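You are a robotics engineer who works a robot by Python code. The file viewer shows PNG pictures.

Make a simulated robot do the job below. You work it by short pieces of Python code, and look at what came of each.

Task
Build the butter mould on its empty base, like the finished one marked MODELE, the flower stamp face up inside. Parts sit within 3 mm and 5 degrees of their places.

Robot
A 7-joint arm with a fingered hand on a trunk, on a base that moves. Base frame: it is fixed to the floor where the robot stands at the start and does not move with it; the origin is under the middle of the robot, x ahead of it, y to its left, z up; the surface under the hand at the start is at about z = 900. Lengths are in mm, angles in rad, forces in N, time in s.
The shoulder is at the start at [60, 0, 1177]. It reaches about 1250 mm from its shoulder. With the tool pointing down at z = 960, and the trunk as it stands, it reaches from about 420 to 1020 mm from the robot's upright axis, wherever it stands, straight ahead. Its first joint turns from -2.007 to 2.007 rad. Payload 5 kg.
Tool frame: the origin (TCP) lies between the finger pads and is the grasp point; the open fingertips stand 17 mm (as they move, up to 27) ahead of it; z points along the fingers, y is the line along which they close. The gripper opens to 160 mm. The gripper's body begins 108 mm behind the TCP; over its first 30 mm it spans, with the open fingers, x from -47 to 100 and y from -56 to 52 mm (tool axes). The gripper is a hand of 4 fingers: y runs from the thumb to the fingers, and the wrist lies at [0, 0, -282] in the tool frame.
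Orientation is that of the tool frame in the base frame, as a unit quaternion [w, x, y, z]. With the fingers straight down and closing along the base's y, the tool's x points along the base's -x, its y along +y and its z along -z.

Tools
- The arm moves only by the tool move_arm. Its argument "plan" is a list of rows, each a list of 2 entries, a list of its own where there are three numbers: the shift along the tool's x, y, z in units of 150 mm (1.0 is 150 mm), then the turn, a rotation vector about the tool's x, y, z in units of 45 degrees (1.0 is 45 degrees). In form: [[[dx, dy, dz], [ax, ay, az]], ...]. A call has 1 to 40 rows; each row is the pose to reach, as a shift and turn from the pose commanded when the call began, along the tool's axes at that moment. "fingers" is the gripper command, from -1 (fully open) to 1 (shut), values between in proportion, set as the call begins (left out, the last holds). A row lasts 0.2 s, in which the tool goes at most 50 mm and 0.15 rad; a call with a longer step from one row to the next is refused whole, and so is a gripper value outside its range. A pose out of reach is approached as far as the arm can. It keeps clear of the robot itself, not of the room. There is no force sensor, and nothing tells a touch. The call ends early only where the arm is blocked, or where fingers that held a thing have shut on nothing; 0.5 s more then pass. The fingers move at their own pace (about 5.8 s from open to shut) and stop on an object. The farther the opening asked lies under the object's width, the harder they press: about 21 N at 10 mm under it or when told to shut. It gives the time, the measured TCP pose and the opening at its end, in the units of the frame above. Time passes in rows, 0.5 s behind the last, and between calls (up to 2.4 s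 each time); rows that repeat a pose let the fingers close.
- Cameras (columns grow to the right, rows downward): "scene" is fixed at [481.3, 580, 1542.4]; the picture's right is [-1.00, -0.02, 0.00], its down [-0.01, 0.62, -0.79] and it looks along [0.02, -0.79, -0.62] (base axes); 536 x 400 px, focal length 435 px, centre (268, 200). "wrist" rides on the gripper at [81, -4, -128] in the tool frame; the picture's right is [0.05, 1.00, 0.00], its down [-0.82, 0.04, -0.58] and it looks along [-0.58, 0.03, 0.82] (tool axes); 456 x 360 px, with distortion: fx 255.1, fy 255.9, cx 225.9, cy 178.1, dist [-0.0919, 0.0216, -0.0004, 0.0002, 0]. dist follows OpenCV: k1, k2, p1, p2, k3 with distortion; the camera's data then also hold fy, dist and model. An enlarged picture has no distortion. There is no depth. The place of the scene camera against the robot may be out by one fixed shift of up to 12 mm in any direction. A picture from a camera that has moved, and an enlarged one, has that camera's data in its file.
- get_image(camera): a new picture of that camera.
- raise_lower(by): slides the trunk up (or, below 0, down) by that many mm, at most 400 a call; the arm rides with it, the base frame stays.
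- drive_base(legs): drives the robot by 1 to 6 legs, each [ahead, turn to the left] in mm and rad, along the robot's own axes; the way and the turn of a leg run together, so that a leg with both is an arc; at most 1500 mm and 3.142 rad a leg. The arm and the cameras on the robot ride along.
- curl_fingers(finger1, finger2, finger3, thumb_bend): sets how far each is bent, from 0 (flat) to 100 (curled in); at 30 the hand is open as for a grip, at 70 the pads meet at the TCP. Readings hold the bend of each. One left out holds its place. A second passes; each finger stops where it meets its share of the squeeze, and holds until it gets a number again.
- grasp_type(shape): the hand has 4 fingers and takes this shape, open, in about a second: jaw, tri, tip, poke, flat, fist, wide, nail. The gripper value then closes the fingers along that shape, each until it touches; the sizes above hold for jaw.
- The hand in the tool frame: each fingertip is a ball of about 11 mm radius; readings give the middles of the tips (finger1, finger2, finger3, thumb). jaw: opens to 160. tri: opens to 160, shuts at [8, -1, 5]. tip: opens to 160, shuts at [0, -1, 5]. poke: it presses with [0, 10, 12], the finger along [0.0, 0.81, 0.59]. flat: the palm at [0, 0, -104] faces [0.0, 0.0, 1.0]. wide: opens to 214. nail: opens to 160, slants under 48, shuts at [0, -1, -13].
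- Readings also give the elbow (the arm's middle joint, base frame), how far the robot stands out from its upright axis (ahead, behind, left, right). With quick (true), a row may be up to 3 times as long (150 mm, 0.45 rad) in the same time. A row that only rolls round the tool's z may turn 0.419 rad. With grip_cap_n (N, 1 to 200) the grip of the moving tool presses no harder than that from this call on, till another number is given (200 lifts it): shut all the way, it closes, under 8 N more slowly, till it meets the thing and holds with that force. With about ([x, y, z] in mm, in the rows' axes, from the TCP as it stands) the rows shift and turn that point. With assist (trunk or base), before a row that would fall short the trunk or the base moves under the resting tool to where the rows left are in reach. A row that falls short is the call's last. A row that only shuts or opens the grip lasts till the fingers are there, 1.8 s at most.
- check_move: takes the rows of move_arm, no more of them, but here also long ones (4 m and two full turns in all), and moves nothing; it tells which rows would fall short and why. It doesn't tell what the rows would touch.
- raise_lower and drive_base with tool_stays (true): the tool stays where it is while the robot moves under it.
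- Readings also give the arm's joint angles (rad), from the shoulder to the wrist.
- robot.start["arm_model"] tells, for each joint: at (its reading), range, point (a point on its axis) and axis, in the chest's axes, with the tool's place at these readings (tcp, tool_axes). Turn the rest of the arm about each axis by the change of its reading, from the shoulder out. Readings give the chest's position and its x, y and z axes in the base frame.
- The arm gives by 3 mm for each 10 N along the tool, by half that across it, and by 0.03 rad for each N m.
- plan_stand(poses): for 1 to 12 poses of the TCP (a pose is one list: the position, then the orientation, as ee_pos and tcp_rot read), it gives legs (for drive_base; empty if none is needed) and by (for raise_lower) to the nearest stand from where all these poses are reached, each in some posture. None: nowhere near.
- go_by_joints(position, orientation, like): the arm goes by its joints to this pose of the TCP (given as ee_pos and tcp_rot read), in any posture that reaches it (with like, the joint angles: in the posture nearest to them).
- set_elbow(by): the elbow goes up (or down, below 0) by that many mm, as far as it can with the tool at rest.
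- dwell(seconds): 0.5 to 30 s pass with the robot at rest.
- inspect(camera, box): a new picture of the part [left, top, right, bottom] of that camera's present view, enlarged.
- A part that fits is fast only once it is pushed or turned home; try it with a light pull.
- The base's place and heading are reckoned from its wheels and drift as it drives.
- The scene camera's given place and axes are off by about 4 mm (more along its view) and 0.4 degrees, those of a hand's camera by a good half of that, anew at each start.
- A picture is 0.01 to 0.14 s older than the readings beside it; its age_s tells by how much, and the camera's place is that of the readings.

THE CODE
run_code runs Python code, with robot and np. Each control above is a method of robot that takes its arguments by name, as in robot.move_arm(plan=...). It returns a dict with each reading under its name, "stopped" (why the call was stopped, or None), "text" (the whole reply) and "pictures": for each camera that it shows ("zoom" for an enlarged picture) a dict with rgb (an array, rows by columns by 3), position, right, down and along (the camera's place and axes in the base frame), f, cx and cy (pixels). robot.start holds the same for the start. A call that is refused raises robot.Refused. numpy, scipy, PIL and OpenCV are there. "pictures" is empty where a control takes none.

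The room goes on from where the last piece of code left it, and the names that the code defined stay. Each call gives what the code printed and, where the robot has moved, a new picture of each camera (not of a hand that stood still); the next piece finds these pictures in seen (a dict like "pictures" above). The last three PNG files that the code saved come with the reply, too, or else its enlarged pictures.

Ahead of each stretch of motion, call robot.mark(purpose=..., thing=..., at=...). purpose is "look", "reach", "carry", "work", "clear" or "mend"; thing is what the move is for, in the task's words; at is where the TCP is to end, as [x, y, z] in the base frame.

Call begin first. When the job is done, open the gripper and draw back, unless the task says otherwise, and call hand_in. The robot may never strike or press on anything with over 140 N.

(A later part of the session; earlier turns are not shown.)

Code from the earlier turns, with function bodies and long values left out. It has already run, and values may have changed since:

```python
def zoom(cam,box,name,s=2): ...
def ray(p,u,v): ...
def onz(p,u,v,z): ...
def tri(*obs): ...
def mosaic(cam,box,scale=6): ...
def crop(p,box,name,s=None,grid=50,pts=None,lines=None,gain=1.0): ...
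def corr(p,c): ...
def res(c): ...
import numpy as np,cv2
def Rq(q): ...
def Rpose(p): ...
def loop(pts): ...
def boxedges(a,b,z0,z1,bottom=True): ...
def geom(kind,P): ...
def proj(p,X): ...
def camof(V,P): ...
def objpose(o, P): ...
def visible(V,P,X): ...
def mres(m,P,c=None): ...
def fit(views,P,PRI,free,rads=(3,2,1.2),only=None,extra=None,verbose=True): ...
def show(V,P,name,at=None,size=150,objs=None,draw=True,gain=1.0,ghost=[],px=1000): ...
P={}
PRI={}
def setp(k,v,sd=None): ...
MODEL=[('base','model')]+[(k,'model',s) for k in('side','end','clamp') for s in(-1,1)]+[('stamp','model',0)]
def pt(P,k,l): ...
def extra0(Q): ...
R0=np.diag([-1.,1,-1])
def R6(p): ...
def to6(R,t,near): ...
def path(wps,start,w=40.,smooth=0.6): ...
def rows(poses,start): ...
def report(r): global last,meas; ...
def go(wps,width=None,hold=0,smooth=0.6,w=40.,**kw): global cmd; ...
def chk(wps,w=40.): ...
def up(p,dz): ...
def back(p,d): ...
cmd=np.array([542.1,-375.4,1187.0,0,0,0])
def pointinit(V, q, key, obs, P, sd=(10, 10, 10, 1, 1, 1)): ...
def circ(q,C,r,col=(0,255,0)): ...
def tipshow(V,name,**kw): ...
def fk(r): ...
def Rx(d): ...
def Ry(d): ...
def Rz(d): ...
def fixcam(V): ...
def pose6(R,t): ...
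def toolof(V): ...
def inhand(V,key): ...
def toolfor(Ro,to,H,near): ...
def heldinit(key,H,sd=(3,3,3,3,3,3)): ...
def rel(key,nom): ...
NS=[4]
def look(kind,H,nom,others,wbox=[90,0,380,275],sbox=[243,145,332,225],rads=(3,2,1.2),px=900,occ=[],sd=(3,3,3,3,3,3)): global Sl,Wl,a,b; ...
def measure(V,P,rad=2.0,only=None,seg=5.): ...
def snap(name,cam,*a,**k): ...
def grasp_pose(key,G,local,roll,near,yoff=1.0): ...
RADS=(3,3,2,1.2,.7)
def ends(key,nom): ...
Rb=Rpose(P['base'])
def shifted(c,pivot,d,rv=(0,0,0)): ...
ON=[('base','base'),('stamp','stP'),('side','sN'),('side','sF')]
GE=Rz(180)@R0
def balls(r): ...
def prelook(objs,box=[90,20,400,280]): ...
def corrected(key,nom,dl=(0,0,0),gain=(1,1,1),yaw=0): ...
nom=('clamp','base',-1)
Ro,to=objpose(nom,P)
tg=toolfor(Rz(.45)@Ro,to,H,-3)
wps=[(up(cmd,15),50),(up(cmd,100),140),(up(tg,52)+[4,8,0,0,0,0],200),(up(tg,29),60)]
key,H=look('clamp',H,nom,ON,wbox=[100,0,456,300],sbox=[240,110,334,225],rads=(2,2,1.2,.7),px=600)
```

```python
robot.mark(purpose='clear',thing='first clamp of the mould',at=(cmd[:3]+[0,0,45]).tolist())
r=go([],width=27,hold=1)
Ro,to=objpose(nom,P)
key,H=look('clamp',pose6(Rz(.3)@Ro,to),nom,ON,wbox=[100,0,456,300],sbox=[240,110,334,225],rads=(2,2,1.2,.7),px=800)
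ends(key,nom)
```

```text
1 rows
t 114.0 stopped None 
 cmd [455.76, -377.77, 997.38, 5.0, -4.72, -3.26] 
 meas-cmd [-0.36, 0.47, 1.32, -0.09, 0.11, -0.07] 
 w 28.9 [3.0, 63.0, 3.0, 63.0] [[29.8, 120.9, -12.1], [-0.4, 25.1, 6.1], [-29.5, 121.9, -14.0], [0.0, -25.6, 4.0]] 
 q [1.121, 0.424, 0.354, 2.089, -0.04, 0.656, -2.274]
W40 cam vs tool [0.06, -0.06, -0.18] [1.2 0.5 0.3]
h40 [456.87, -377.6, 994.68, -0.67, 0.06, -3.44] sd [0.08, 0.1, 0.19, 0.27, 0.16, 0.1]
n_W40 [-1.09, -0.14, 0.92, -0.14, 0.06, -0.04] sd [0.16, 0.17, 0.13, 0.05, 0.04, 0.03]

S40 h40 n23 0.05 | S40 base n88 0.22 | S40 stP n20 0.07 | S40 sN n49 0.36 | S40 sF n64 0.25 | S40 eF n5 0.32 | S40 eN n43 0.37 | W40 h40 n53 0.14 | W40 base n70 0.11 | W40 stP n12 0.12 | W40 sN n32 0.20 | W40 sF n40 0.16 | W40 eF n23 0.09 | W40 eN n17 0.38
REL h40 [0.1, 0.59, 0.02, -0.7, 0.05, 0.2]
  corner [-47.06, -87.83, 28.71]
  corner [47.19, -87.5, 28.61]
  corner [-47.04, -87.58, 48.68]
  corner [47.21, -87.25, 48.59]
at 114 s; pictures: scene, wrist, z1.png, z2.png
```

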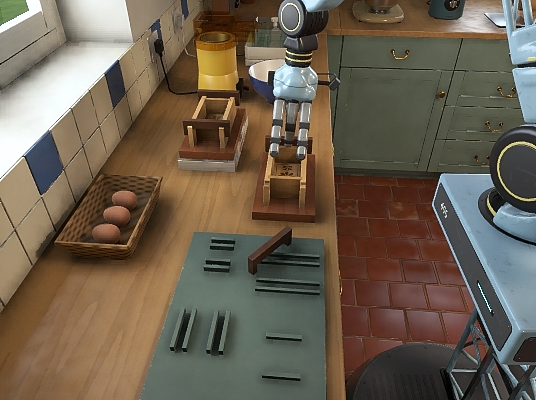

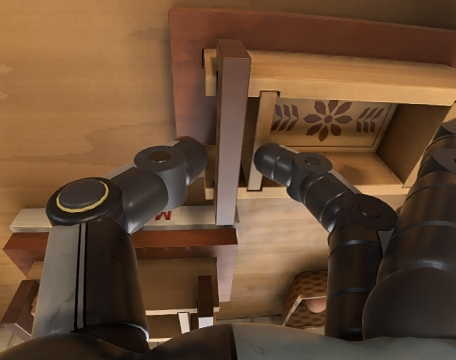

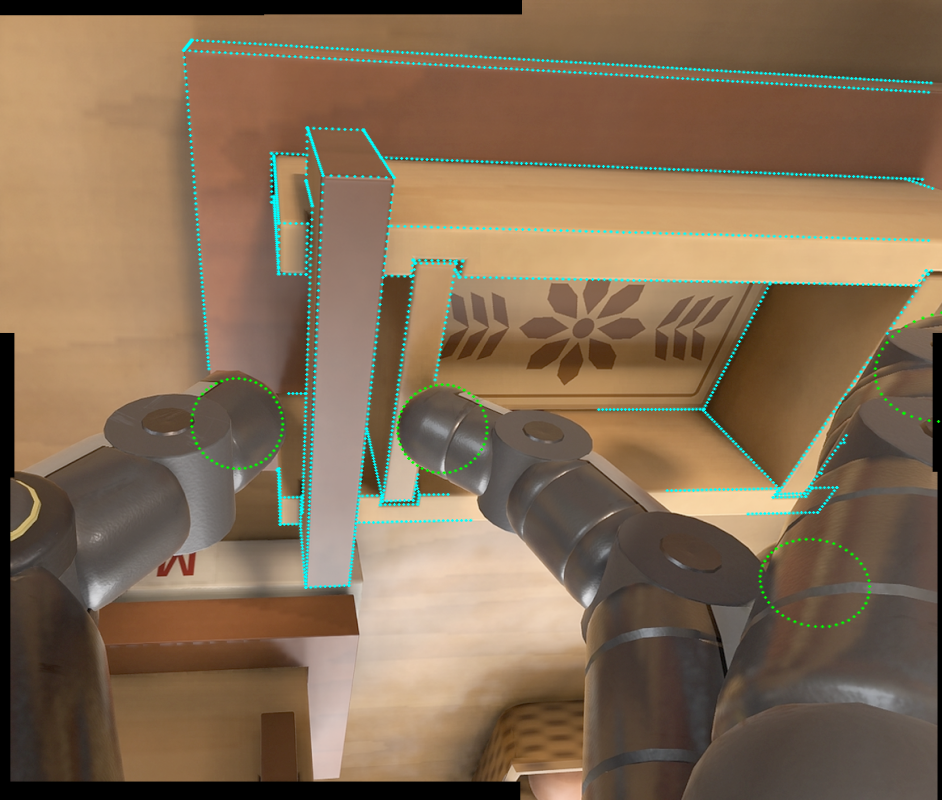

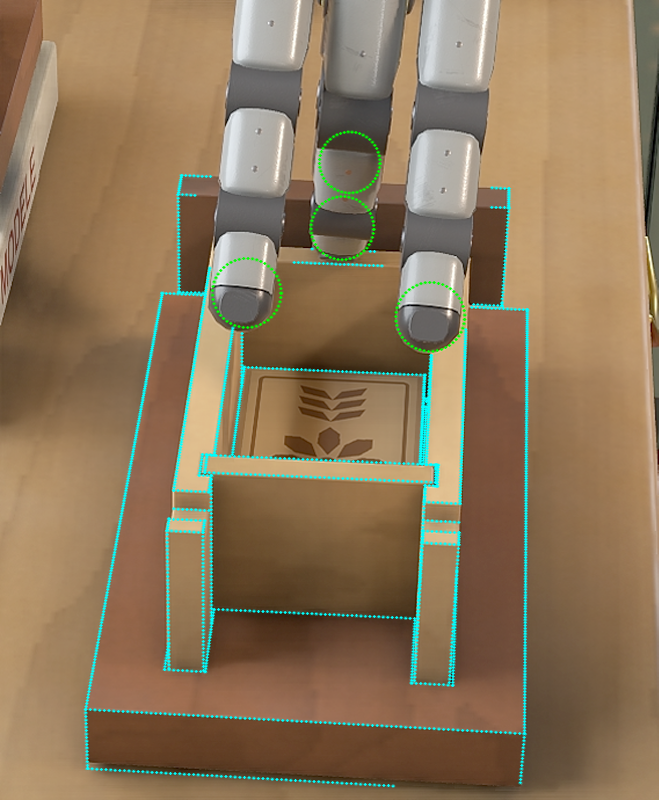

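```python
setp('cF',P[key],[1,1,1,1,1,1]);ON.append(('clamp','cF'))
g=grasp_pose('c2',GE,[0,0,-5],-3.5,-130,yoff=0.2);print(g)
robot.mark(purpose='reach',thing='second clamp of the mould',at=g[:3].tolist())
assert 24<last['grip_width']<32
r=go([(up(cmd,25),80),(up(cmd,45),140),(up(g,72),200),(up(g,30),80)],smooth=.5)
o=prelook([('clamp','c2')]+ON,[100,0,456,320])
a=tipshow(globals()['W%d'%NS[0]],'z3.png',gain=1.3,px=600)
assert np.abs(o[:3]).max()<2.5 and 24<last['grip_width']<32
r=go([(g-np.r_[o[:3],0,0,o[5]],50)],smooth=.4)
assert np.abs(meas-cmd)[:3].max()<3.5
r=go([],width=0,hold=1,grip_cap_n=12)
key,H=look('clamp',P['c2'],None,ON,wbox=[100,0,456,320],sbox=[225,180,320,280],px=700,rads=RADS)
print(P[key]-P['c2'],pose6(GE@H[0],H[1]))
Rt,tt=toolof(Wl);print((tt+Wl['tips']@Rt.T-P[key][:3])@Rpose(P[key]))
```

```text
[ 495.6  -48.3  950.3   -2.2   -2.7 -129.7]
24 rows
t 119.1 stopped None 
 cmd [495.58, -48.32, 980.32, -2.23, -2.72, -129.73] 
 meas-cmd [-0.68, 0.22, 0.38, -0.14, 0.21, 0.19] 
 w 28.3 [1.0, 63.0, 1.0, 63.0] [[29.5, 125.8, -14.9], [0.4, 24.3, 6.5], [-30.5, 124.5, -15.0], [0.0, -25.6, 4.0]] 
 q [0.147, 0.258, 0.066, 2.393, -0.122, 0.447, 0.717]
W41 cam vs tool [0.04, -0.07, -0.1] [1.1 0.1 1.7]
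n_W41 [0.19, 0.25, -0.59, 0.06, -0.0, -0.06] sd [0.21, 0.26, 0.17, 0.06, 0.05, 0.04]

W41 c2 n49 0.23 | W41 base n36 0.09 | W41 stP n5 0.04 | W41 sN n57 0.14 | W41 sF n1 0.12 | W41 eN n28 0.31
tool-cmd [-0.23, 0.38, 1.18, -0.05, 0.17, 0.19]
6 rows
t 120.8 stopped None 
 cmd [495.81, -48.7, 949.14, -2.23, -2.72, -129.91] 
 meas-cmd [-0.01, 0.4, 0.96, -0.14, 0.21, 0.38] 
 w 28.3 [1.0, 63.0, 1.0, 63.0] [[29.5, 125.8, -14.9], [0.4, 24.3, 6.5], [-30.5, 124.5, -15.0], [0.0, -25.6, 4.0]] 
 q [0.155, 0.323, 0.077, 2.403, -0.168, 0.37, 0.763]
1 rows
t 122.5 stopped None 
 cmd [495.81, -48.7, 949.14, -2.23, -2.72, -129.91] 
 meas-cmd [-0.01, 0.5, 0.96, -0.14, 0.21, 0.38] 
 w 11.0 [15.0, 68.0, 14.0, 67.0] [[29.5, 109.4, -3.2], [0.0, 14.2, 6.0], [-29.8, 109.7, -3.0], [0.3, -16.6, 4.0]] 
 q [0.157, 0.325, 0.077, 2.403, -0.168, 0.37, 0.763]
W42 cam vs tool [0.08, -0.13, -0.14] [-0.1  0.7  1.2]
h42 [496.64, -49.49, 950.35, 2.52, -0.27, 50.23] sd [0.09, 0.31, 0.33, 0.2, 0.16, 0.09]
n_W42 [0.33, 0.41, 0.1, 0.03, -0.08, -0.11] sd [0.31, 0.3, 0.36, 0.07, 0.07, 0.06]

S42 h42 n39 0.19 | S42 base n22 0.30 | W42 h42 n52 0.10 | W42 base n37 0.16 | W42 sN n22 0.10 | W42 eN n9 0.21
[ 1.  -1.1  0.3  2.5 -0.2 -0. ] [-0.2  1.4  0.1  5.8 -0.4 -0.2]
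[[  30.2 -107.    14.1]
 [   0.2  -13.3   -4.6]
 [ -29.1 -107.5   14.3]
 [   0.4   17.6   -5.7]]
at 122 s; pictures: scene, wrist, z3.png, z1.png, z2.png
```

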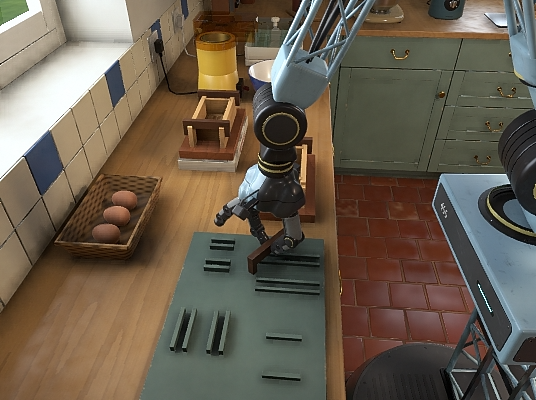

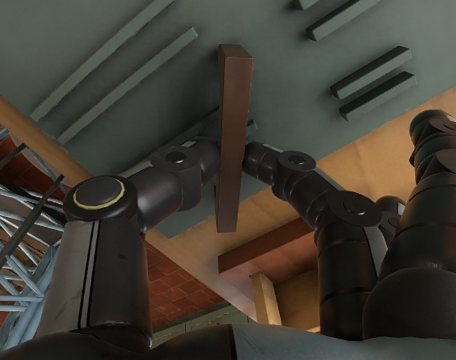

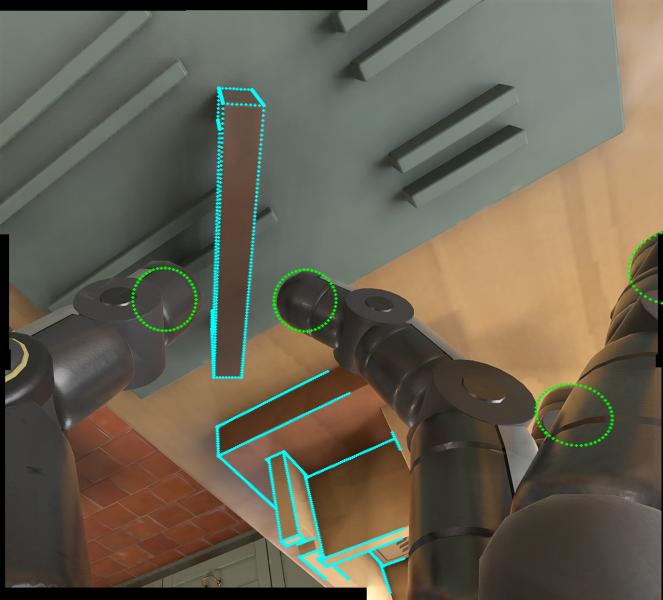

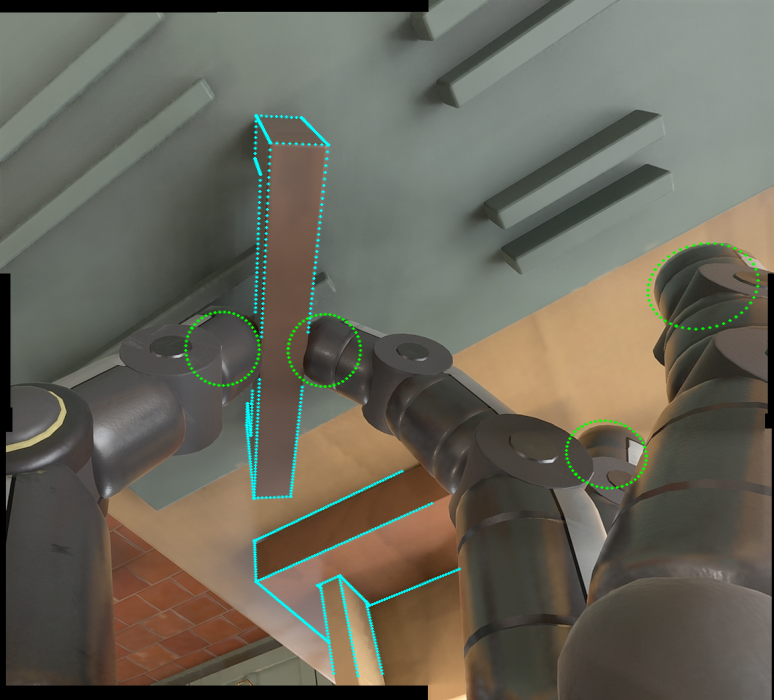

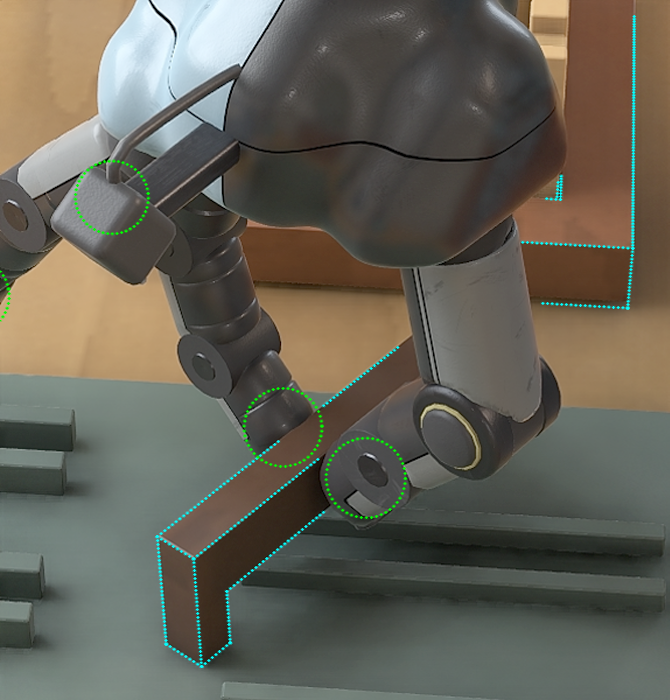

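```python
nom=('clamp','base',1);Ro,to=objpose(nom,P);tg=toolfor(Rz(.45)@Ro,to,H,-183);print(tg)
assert abs(tg[5]+183)<3
robot.mark(purpose='carry',thing='second clamp of the mould',at=tg[:3].tolist())
wps=[(up(cmd,15),50),(up(cmd,90),140),(up(tg,48)+[1,6,0,0,0,0],200),(up(tg,29)+[-.5,0,0,0,0,0],60)]
r=go(wps)
key,H=look('clamp',H,nom,ON,wbox=[100,0,456,300],sbox=[240,125,334,225],rads=RADS,sd=(3,3,3,5,5,5),px=800)
ends(key,nom);print(pose6(GE@H[0],H[1]))
```

```text
[ 468.2 -201.6  994.7   -5.8    0.7 -183. ]
16 rows
t 126.2 stopped None 
 cmd [467.67, -201.6, 1023.73, -5.79, 0.72, -182.98] 
 meas-cmd [0.63, 0.4, -0.53, -0.16, 0.13, -0.0] 
 w 10.9 [27.0, 68.0, 27.0, 67.0] [[29.8, 93.7, 4.8], [0.0, 14.2, 6.0], [-29.5, 95.1, 3.8], [0.3, -16.6, 4.0]] 
 q [0.255, 0.211, -0.155, 2.318, -0.122, 0.592, 1.318]
W43 cam vs tool [0.03, 0.01, -0.09] [ 0.4 -0.8  2. ]
h43 [467.75, -203.76, 1023.99, -0.35, 0.41, -3.2] sd [0.08, 0.12, 0.11, 0.2, 0.12, 0.08]
n_W43 [1.31, 0.25, -0.26, -0.08, -0.08, -0.07] sd [0.18, 0.17, 0.15, 0.04, 0.04, 0.03]

S43 h43 n51 0.10 | S43 base n80 0.17 | S43 stP n2 0.21 | S43 sN n56 0.41 | S43 sF n53 0.31 | S43 eF n3 0.22 | S43 eN n23 0.22 | S43 cF n18 0.04 | W43 h43 n54 0.14 | W43 base n77 0.26 | W43 stP n19 0.04 | W43 sN n10 0.31 | W43 sF n58 0.14 | W43 eF n3 0.12 | W43 eN n19 0.13 | W43 cF n10 0.19
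REL h43 [-0.06, -0.71, 29.24, -0.38, 0.41, 0.43]
  corner [-47.47, 86.41, 58.21]
  corner [46.77, 87.12, 57.54]
  corner [-47.33, 86.54, 78.18]
  corner [46.92, 87.25, 77.51]
[-0.3  1.4  0.2  5.5 -0.2 -0.2]
at 126 s; pictures: scene, wrist, z1.png, z2.png
```

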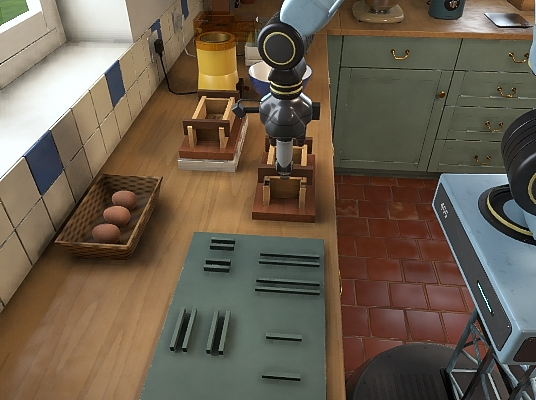

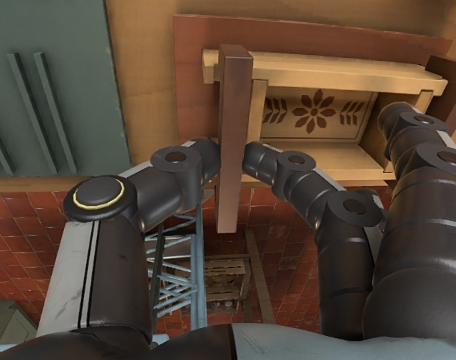

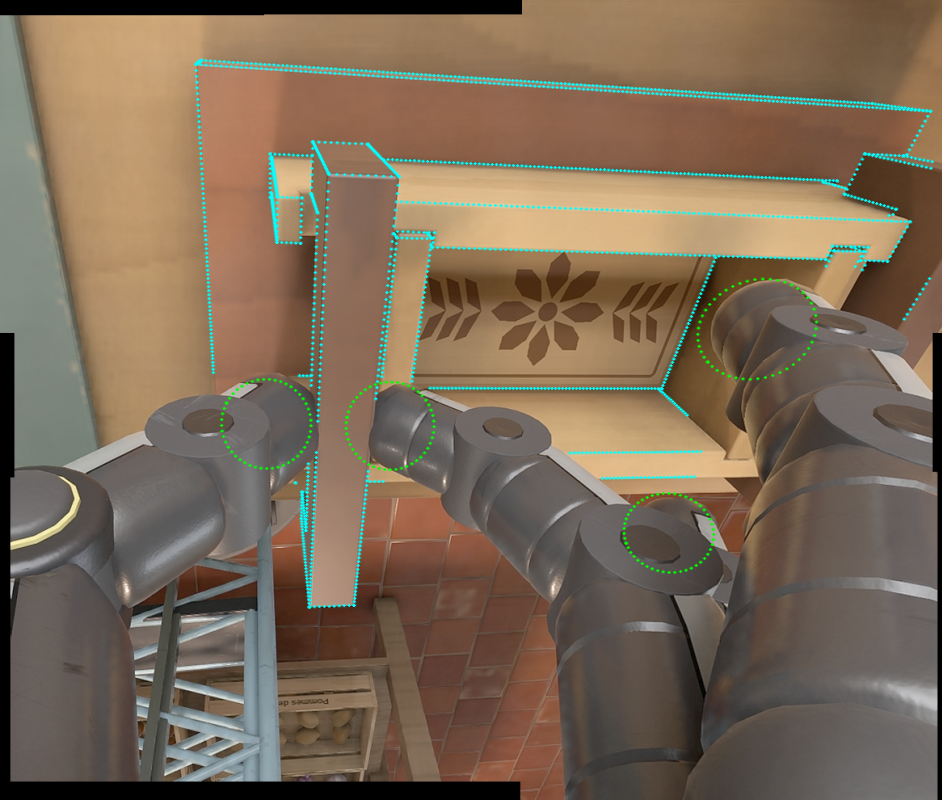

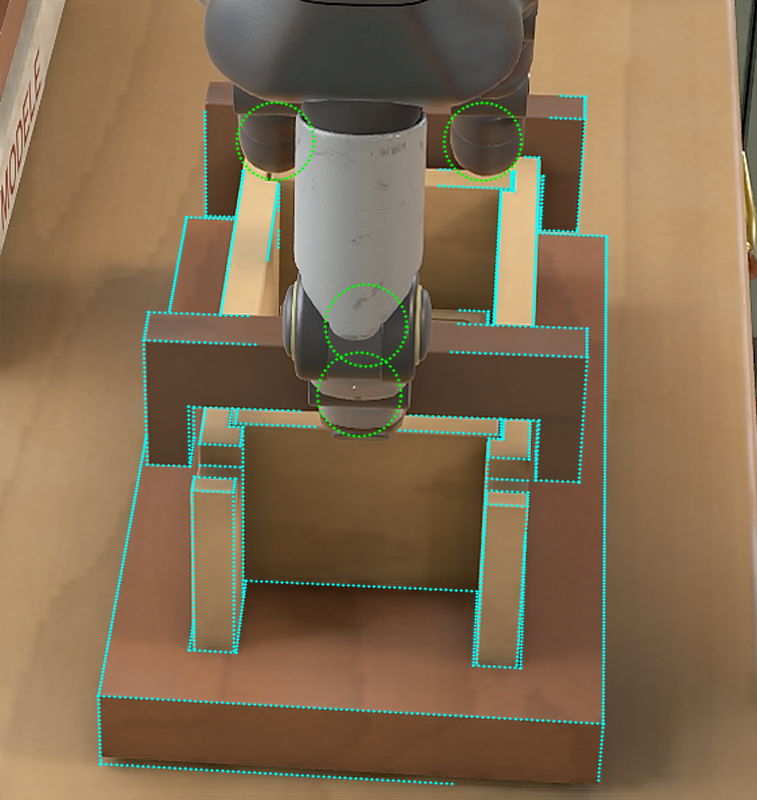

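```python
fit([Sl,Wl],P,PRI,[key,'n_'+Wl['name'],'sN','sF'],rads=(1.2,.7));dN=rel('sN',('side','base',-1));dF=rel('sF',('side','base',1));rel(key,nom)
uc=(dN[0]+dF[0])/2;vc=(dN[1]+dF[1])/2;yc=np.degrees((dF[1]-dN[1])/80);print(uc,vc,yc)
assert abs(uc)<.8 and abs(vc)<.8 and abs(yc)<1
r=go([(corrected(key,nom,(uc,vc,26),yaw=yc),10),(corrected(key,nom,(uc,vc,9.5),yaw=yc),25)],smooth=.3)
key,H=look('clamp',H,nom,ON,wbox=[100,0,456,300],sbox=[240,125,334,225],rads=(2,2,1.2,.7),px=700)
ends(key,nom);print(pose6(GE@H[0],H[1]))
```

```text
h43 [467.76, -203.63, 1024.09, -0.37, 0.42, -3.22] sd [0.08, 0.13, 0.12, 0.2, 0.12, 0.08]
n_W43 [1.22, 0.4, -0.48, -0.06, -0.09, -0.05] sd [0.2, 0.2, 0.16, 0.05, 0.05, 0.03]
sN [422.86, -287.54, 980.89, -0.08, -0.13, -3.72] sd [0.09, 0.31, 0.24, 0.12, 0.16, 0.05]
sF [501.98, -292.36, 981.16, 0.12, 0.18, 176.5] sd [0.07, 0.12, 0.16, 0.08, 0.09, 0.04]

S43 h43 n51 0.09 | S43 base n93 0.23 | S43 stP n2 0.21 | S43 sN n67 0.12 | S43 sF n58 0.30 | S43 eF n3 0.22 | S43 eN n25 0.29 | S43 cF n23 0.05 | W43 h43 n57 0.12 | W43 base n76 0.29 | W43 stP n19 0.08 | W43 sN n9 0.21 | W43 sF n72 0.08 | W43 eF n3 0.06 | W43 eN n18 0.19 | W43 cF n10 0.11
REL sN [0.39, 0.55, -0.01, -0.11, -0.13, -0.09]
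REL sF [-0.22, 0.76, 0.26, -0.16, -0.19, 0.13]
REL h43 [-0.06, -0.58, 29.34, -0.4, 0.42, 0.42]
0.08636545480197906 0.656909456503945 0.1510403714133865
7 rows
t 127.8 stopped None 
 cmd [467.9, -200.36, 1003.91, -5.41, 0.3, -183.27] 
 meas-cmd [0.1, 0.26, 0.39, 0.03, 0.19, 0.17] 
 w 10.9 [27.0, 68.0, 27.0, 67.0] [[29.8, 93.7, 4.8], [0.0, 14.2, 6.0], [-29.5, 95.1, 3.8], [0.3, -16.6, 4.0]] 
 q [0.262, 0.244, -0.152, 2.334, -0.103, 0.536, 1.302]
W44 cam vs tool [0.03, -0.11, 0.02] [-0.5 -0.5  2.1]
h44 [467.96, -201.62, 1004.91, 0.25, -0.09, -3.29] sd [0.08, 0.11, 0.12, 0.22, 0.12, 0.09]
n_W44 [0.35, 0.34, -0.39, 0.15, -0.12, 0.02] sd [0.19, 0.18, 0.15, 0.05, 0.05, 0.03]

S44 h44 n50 0.21 | S44 base n95 0.25 | S44 stP n6 0.36 | S44 sN n48 0.12 | S44 sF n46 0.34 | S44 eN n12 0.11 | S44 cF n17 0.04 | W44 h44 n50 0.11 | W44 base n71 0.25 | W44 stP n4 0.11 | W44 sN n7 0.11 | W44 sF n60 0.19 | W44 eF n5 0.05 | W44 eN n18 0.16 | W44 cF n4 0.05
REL h44 [0.01, 1.43, 10.15, 0.21, -0.1, 0.35]
  corner [-47.04, 89.05, 38.71]
  corner [47.21, 89.62, 38.87]
  corner [-47.08, 88.97, 58.68]
  corner [47.17, 89.54, 58.84]
[-0.2  1.4  0.1  5.5 -0.1 -0.1]
at 128 s; pictures: scene, wrist, z1.png, z2.png
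```

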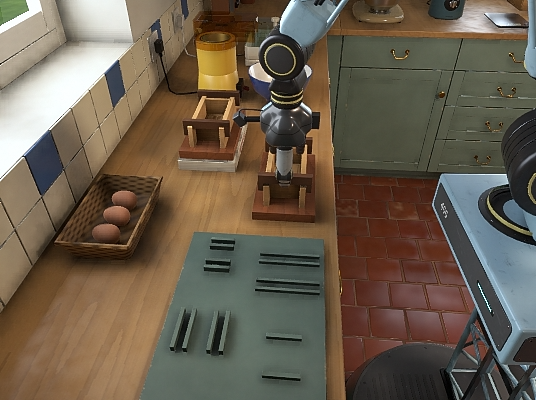

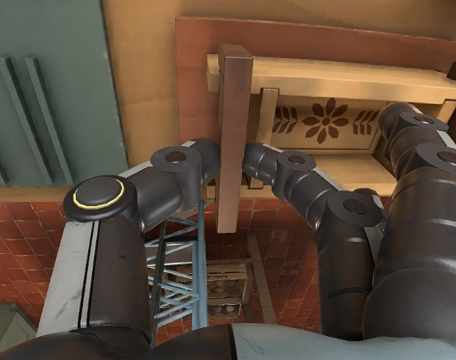

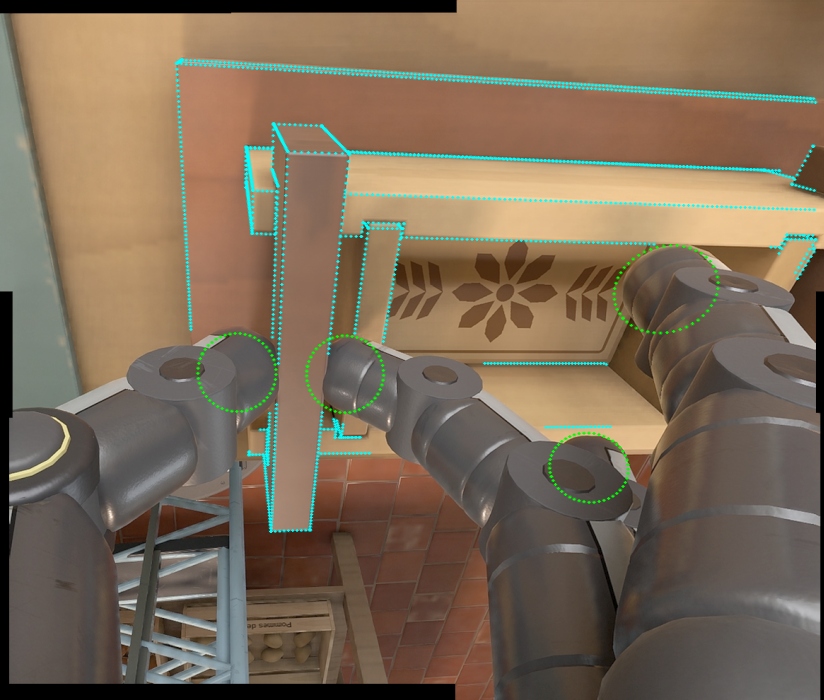

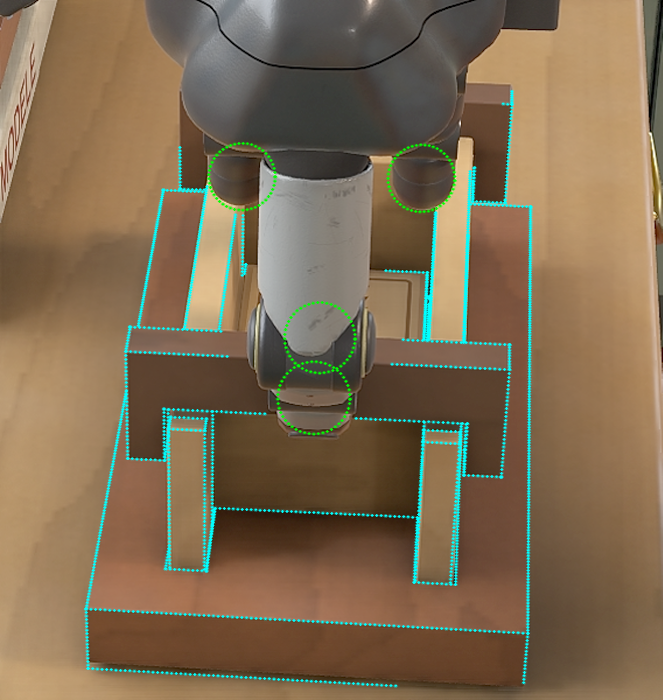

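```python
r=go([(corrected(key,nom,(0,.65,9.3),gain=(.5,0,0)),5),(corrected(key,nom,(0,.65,3.8),gain=(.5,0,0)),15)],smooth=.2)
key,H=look('clamp',H,nom,ON,wbox=[100,0,456,300],sbox=[240,125,334,225],rads=(2,2,1.2,.7),px=700)
ends(key,nom);print(pose6(GE@H[0],H[1]))
```

```text
4 rows
t 129.1 stopped None 
 cmd [467.84, -201.13, 997.55, -5.51, 0.31, -183.27] 
 meas-cmd [0.46, 0.63, 2.35, 0.14, 0.18, 0.17] 
 w 10.9 [27.0, 68.0, 27.0, 67.0] [[29.8, 93.7, 4.8], [0.0, 14.2, 6.0], [-29.5, 95.1, 3.8], [0.3, -16.6, 4.0]] 
 q [0.264, 0.255, -0.152, 2.337, -0.101, 0.522, 1.302]
W45 cam vs tool [0.09, -0.09, -0.02] [-0.2 -0.9  0.4]
h45 [467.9, -202.47, 998.6, 0.31, -0.1, -3.14] sd [0.08, 0.11, 0.13, 0.23, 0.14, 0.09]
n_W45 [0.09, 0.26, 0.78, 0.31, 0.09, -0.14] sd [0.21, 0.18, 0.16, 0.05, 0.06, 0.04]

S45 h45 n39 0.16 | S45 base n98 0.25 | S45 stP n6 0.36 | S45 sN n45 0.13 | S45 sF n47 0.33 | S45 eN n11 0.10 | S45 cF n13 0.03 | W45 h45 n50 0.14 | W45 base n66 0.25 | W45 stP n4 0.54 | W45 sN n11 0.14 | W45 sF n56 0.17 | W45 eF n2 0.52 | W45 eN n19 0.16 | W45 cF n1 0.02
REL h45 [0.01, 0.56, 3.84, 0.27, -0.1, 0.49]
  corner [-47.04, 88.11, 32.39]
  corner [47.21, 88.92, 32.56]
  corner [-47.08, 88.01, 52.37]
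  corner [47.17, 88.82, 52.54]
[-0.3  1.4  0.6  5.6  0.1 -0.2]
at 129 s; pictures: scene, wrist, z1.png, z2.png
```

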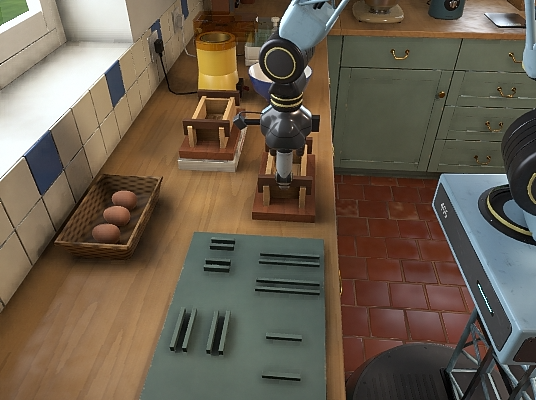

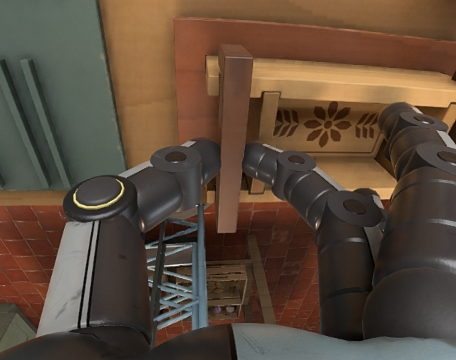

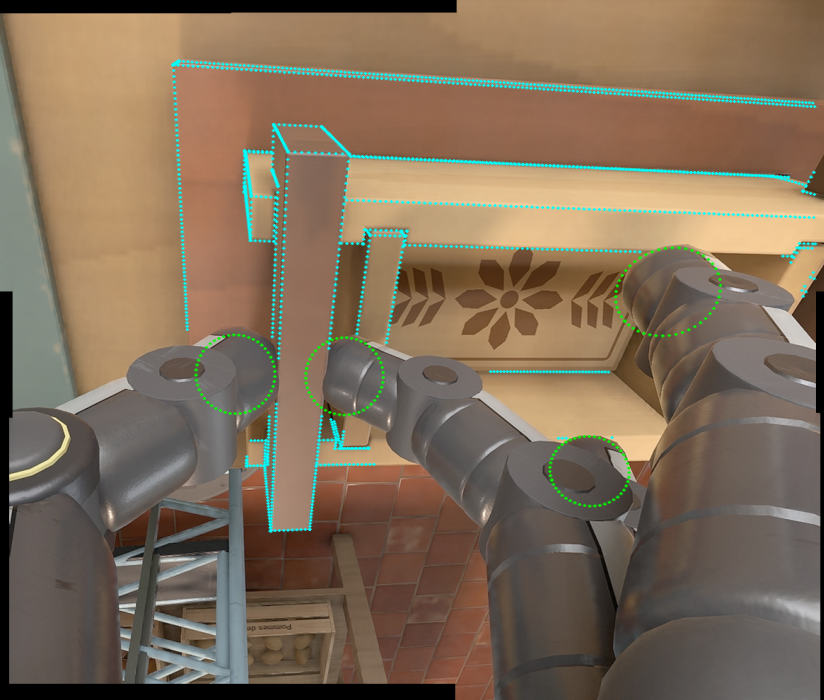

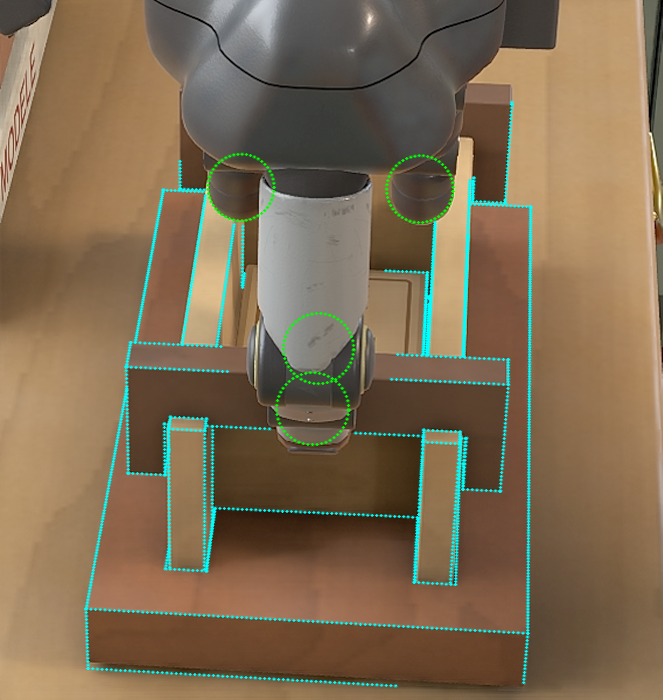

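```python
fin=np.array([468,-240,1185,0,0,-183.3])
robot.mark(purpose='clear',thing='finished butter mould',at=fin[:3].tolist())
r=go([],width=27,hold=1)
assert r['grip_width']>23
r=go([(up(cmd,35),70),(fin,90)],width=160)
Ro,to=objpose(nom,P);setp('cN',pose6(Rz(.4)@Ro,to+Rb@[0,.5,0]));ON.append(('clamp','cN'))
NOM=dict(stP=('stamp','base',0),sN=('side','base',-1),sF=('side','base',1),eF=('end','base',-1),eN=('end','base',1),cF=('clamp','base',-1),cN=('clamp','base',1))
for k in NOM: setp(k,P[k],[2,2,2,2,2,2])
WZ=snap('WZ','wrist',[130,0,400,170],ON,scale=5);SZ=snap('SZ','scene',[165,80,334,230],ON+MODEL)
ms=fit([SZ,WZ],P,PRI,['n_WZ'],rads=(3,2),verbose=False)
ms=fit([SZ,WZ],P,PRI,['n_WZ']+list(NOM),rads=(2,1.2,.7))
for k in NOM: rel(k,NOM[k])
a=show(WZ,P,'z1.png',gain=1.2,px=800);b=show(SZ,P,'z2.png',gain=1.2,draw=False);c=show(SZ,P,'z3.png',gain=1.2,at=P['base'][:3]+[0,0,30],size=130,px=800)
```

```text
1 rows
t 130.8 stopped None 
 cmd [467.84, -201.13, 997.55, -5.51, 0.31, -183.27] 
 meas-cmd [0.56, 0.63, 2.15, 0.14, 0.18, 0.17] 
 w 27.8 [1.0, 63.0, 2.0, 63.0] [[30.8, 124.9, -15.6], [0.0, 23.9, 6.0], [-29.6, 124.3, -14.5], [-0.2, -25.6, 3.5]] 
 q [0.264, 0.257, -0.152, 2.337, -0.101, 0.522, 1.302]
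15 rows
t 134.3 stopped None 
 cmd [468.0, -240.0, 1185.0, 0.0, 0.0, -183.3] 
 meas-cmd [-0.5, -0.9, 0.4, -0.24, -0.22, -0.14] 
 w 159.0 [3.0, 30.0, 2.0, 31.0] [[30.1, 122.8, -11.8], [0.2, 89.4, 6.1], [-29.6, 123.8, -15.2], [0.1, -91.9, 3.7]] 
 q [0.337, 0.03, -0.199, 2.098, 0.005, 1.011, 1.094]
WZ cam vs tool [0.11, 0.22, -0.01] [1.4 0.8 1.1]
n_WZ [0.2, -0.19, -0.16, -0.0, -0.09, -0.02] sd [0.42, 0.32, 0.18, 0.05, 0.06, 0.04]
stP [462.26, -290.92, 935.3, -1.13, -0.05, -3.48] sd [0.24, 0.13, 0.71, 0.73, 0.43, 0.25]
sN [422.74, -288.12, 980.68, -0.15, -0.25, -3.63] sd [0.07, 0.11, 0.15, 0.08, 0.13, 0.04]
sF [501.94, -292.84, 980.74, 0.13, 0.49, 176.37] sd [0.06, 0.12, 0.15, 0.09, 0.09, 0.04]
eF [457.99, -356.57, 980.32, -2.05, -0.0, -3.4] sd [0.13, 0.15, 0.14, 0.84, 0.32, 0.26]
eN [466.48, -225.84, 982.0, 1.34, 0.23, -3.17] sd [0.17, 0.12, 0.19, 0.36, 0.35, 0.22]
cF [456.96, -378.41, 994.16, -0.08, -0.03, -3.43] sd [0.08, 0.16, 0.15, 0.26, 0.15, 0.12]
cN [468.16, -203.01, 994.44, -0.43, -0.15, -3.19] sd [0.08, 0.11, 0.11, 0.21, 0.12, 0.08]

SZ base n99 0.23 | SZ stP n16 0.08 | SZ sN n63 0.19 | SZ sF n69 0.34 | SZ eF n30 0.05 | SZ eN n25 0.15 | SZ cF n44 0.17 | SZ cN n52 0.12 | SZ model n121 0.24 | SZ modelside n59 0.13 | SZ modelside n69 0.14 | SZ modelend n27 0.23 | SZ modelend n11 0.77 | SZ modelclamp n57 0.18 | SZ modelclamp n66 0.18 | SZ modelstamp n11 0.23 | WZ base n69 0.19 | WZ stP n31 0.10 | WZ sN n67 0.22 | WZ sF n73 0.09 | WZ eF n31 0.02 | WZ eN n27 0.10 | WZ cF n56 0.11 | WZ cN n58 0.12
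REL stP [-0.0, -0.34, -1.06, -1.16, -0.06, 0.16]
REL sN [0.31, -0.03, -0.22, -0.18, -0.25, 0.01]
REL sF [-0.23, 0.28, -0.15, -0.17, -0.49, 0.01]
REL eF [-0.1, -0.79, -0.21, -2.08, -0.01, 0.23]
REL eN [0.07, -0.42, 1.39, 1.31, 0.23, 0.47]
REL cF [0.25, -0.22, -0.5, -0.11, -0.03, 0.21]
REL cN [0.3, 0.04, -0.31, -0.46, -0.16, 0.44]
at 134 s; pictures: scene, wrist, z1.png, z2.png, z3.png
```

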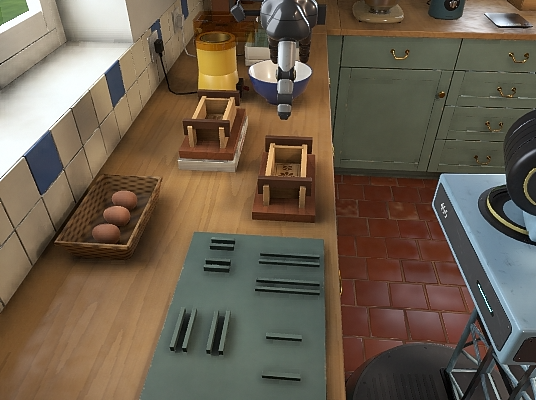

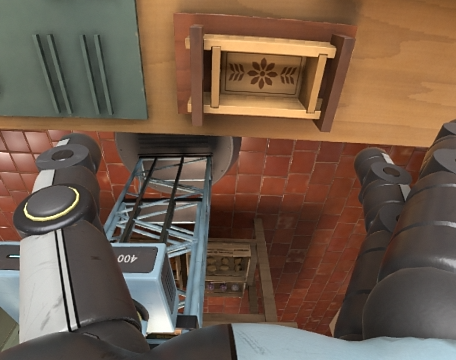

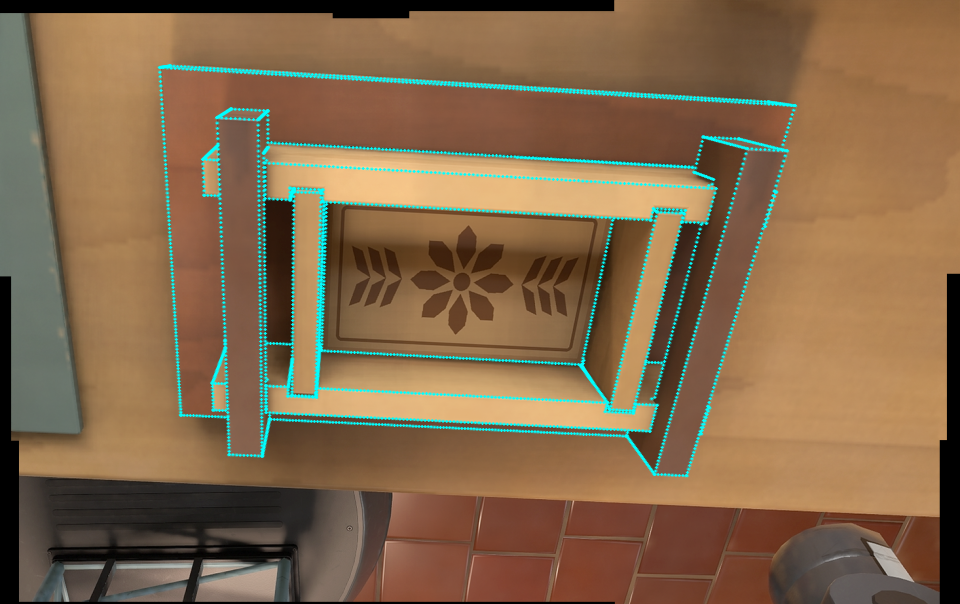

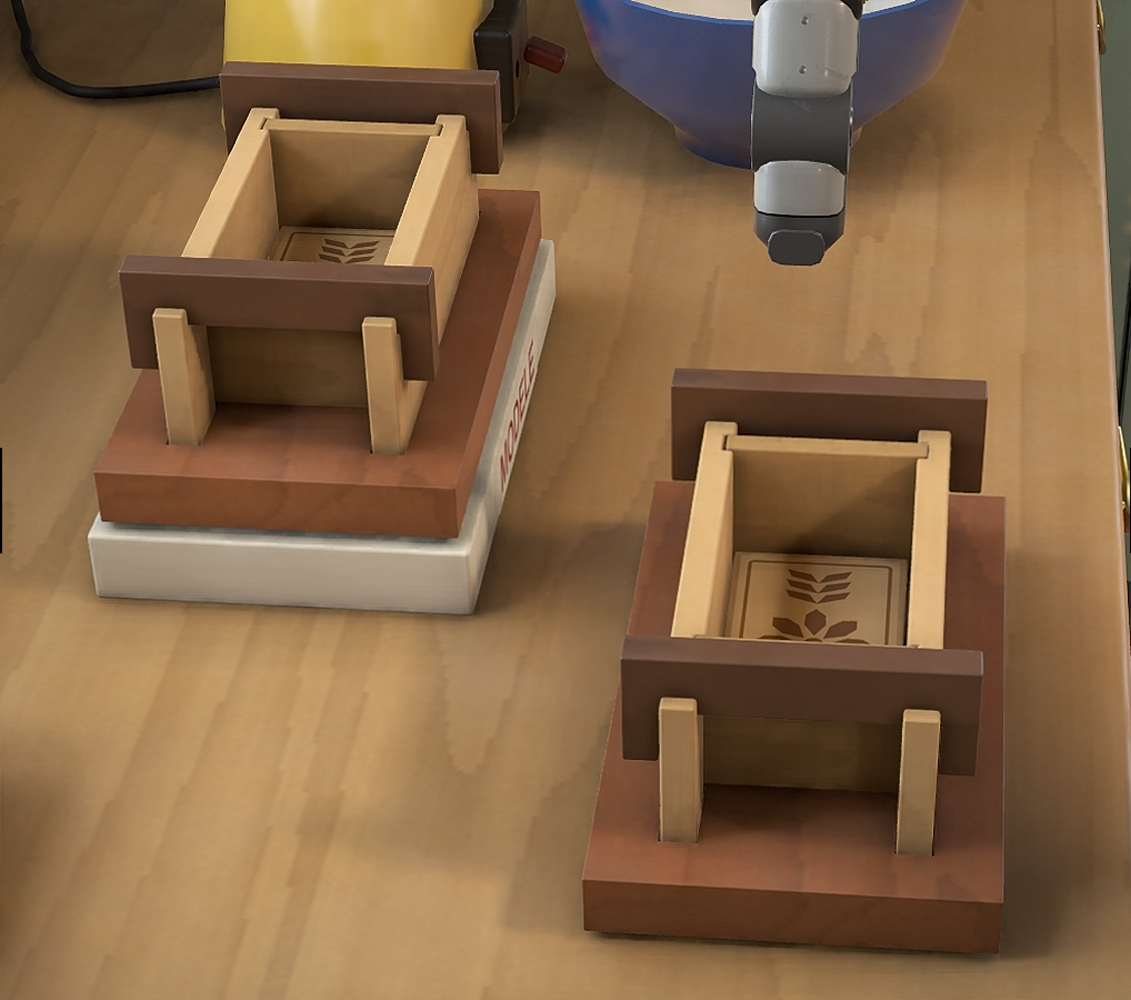

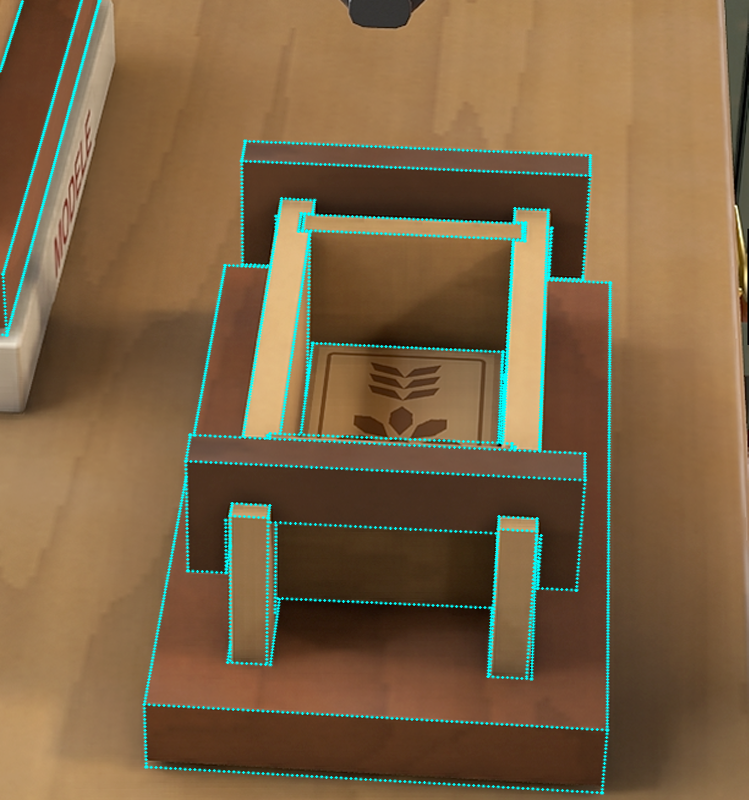

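Request:
hand_in()

```text
Handed in.
```

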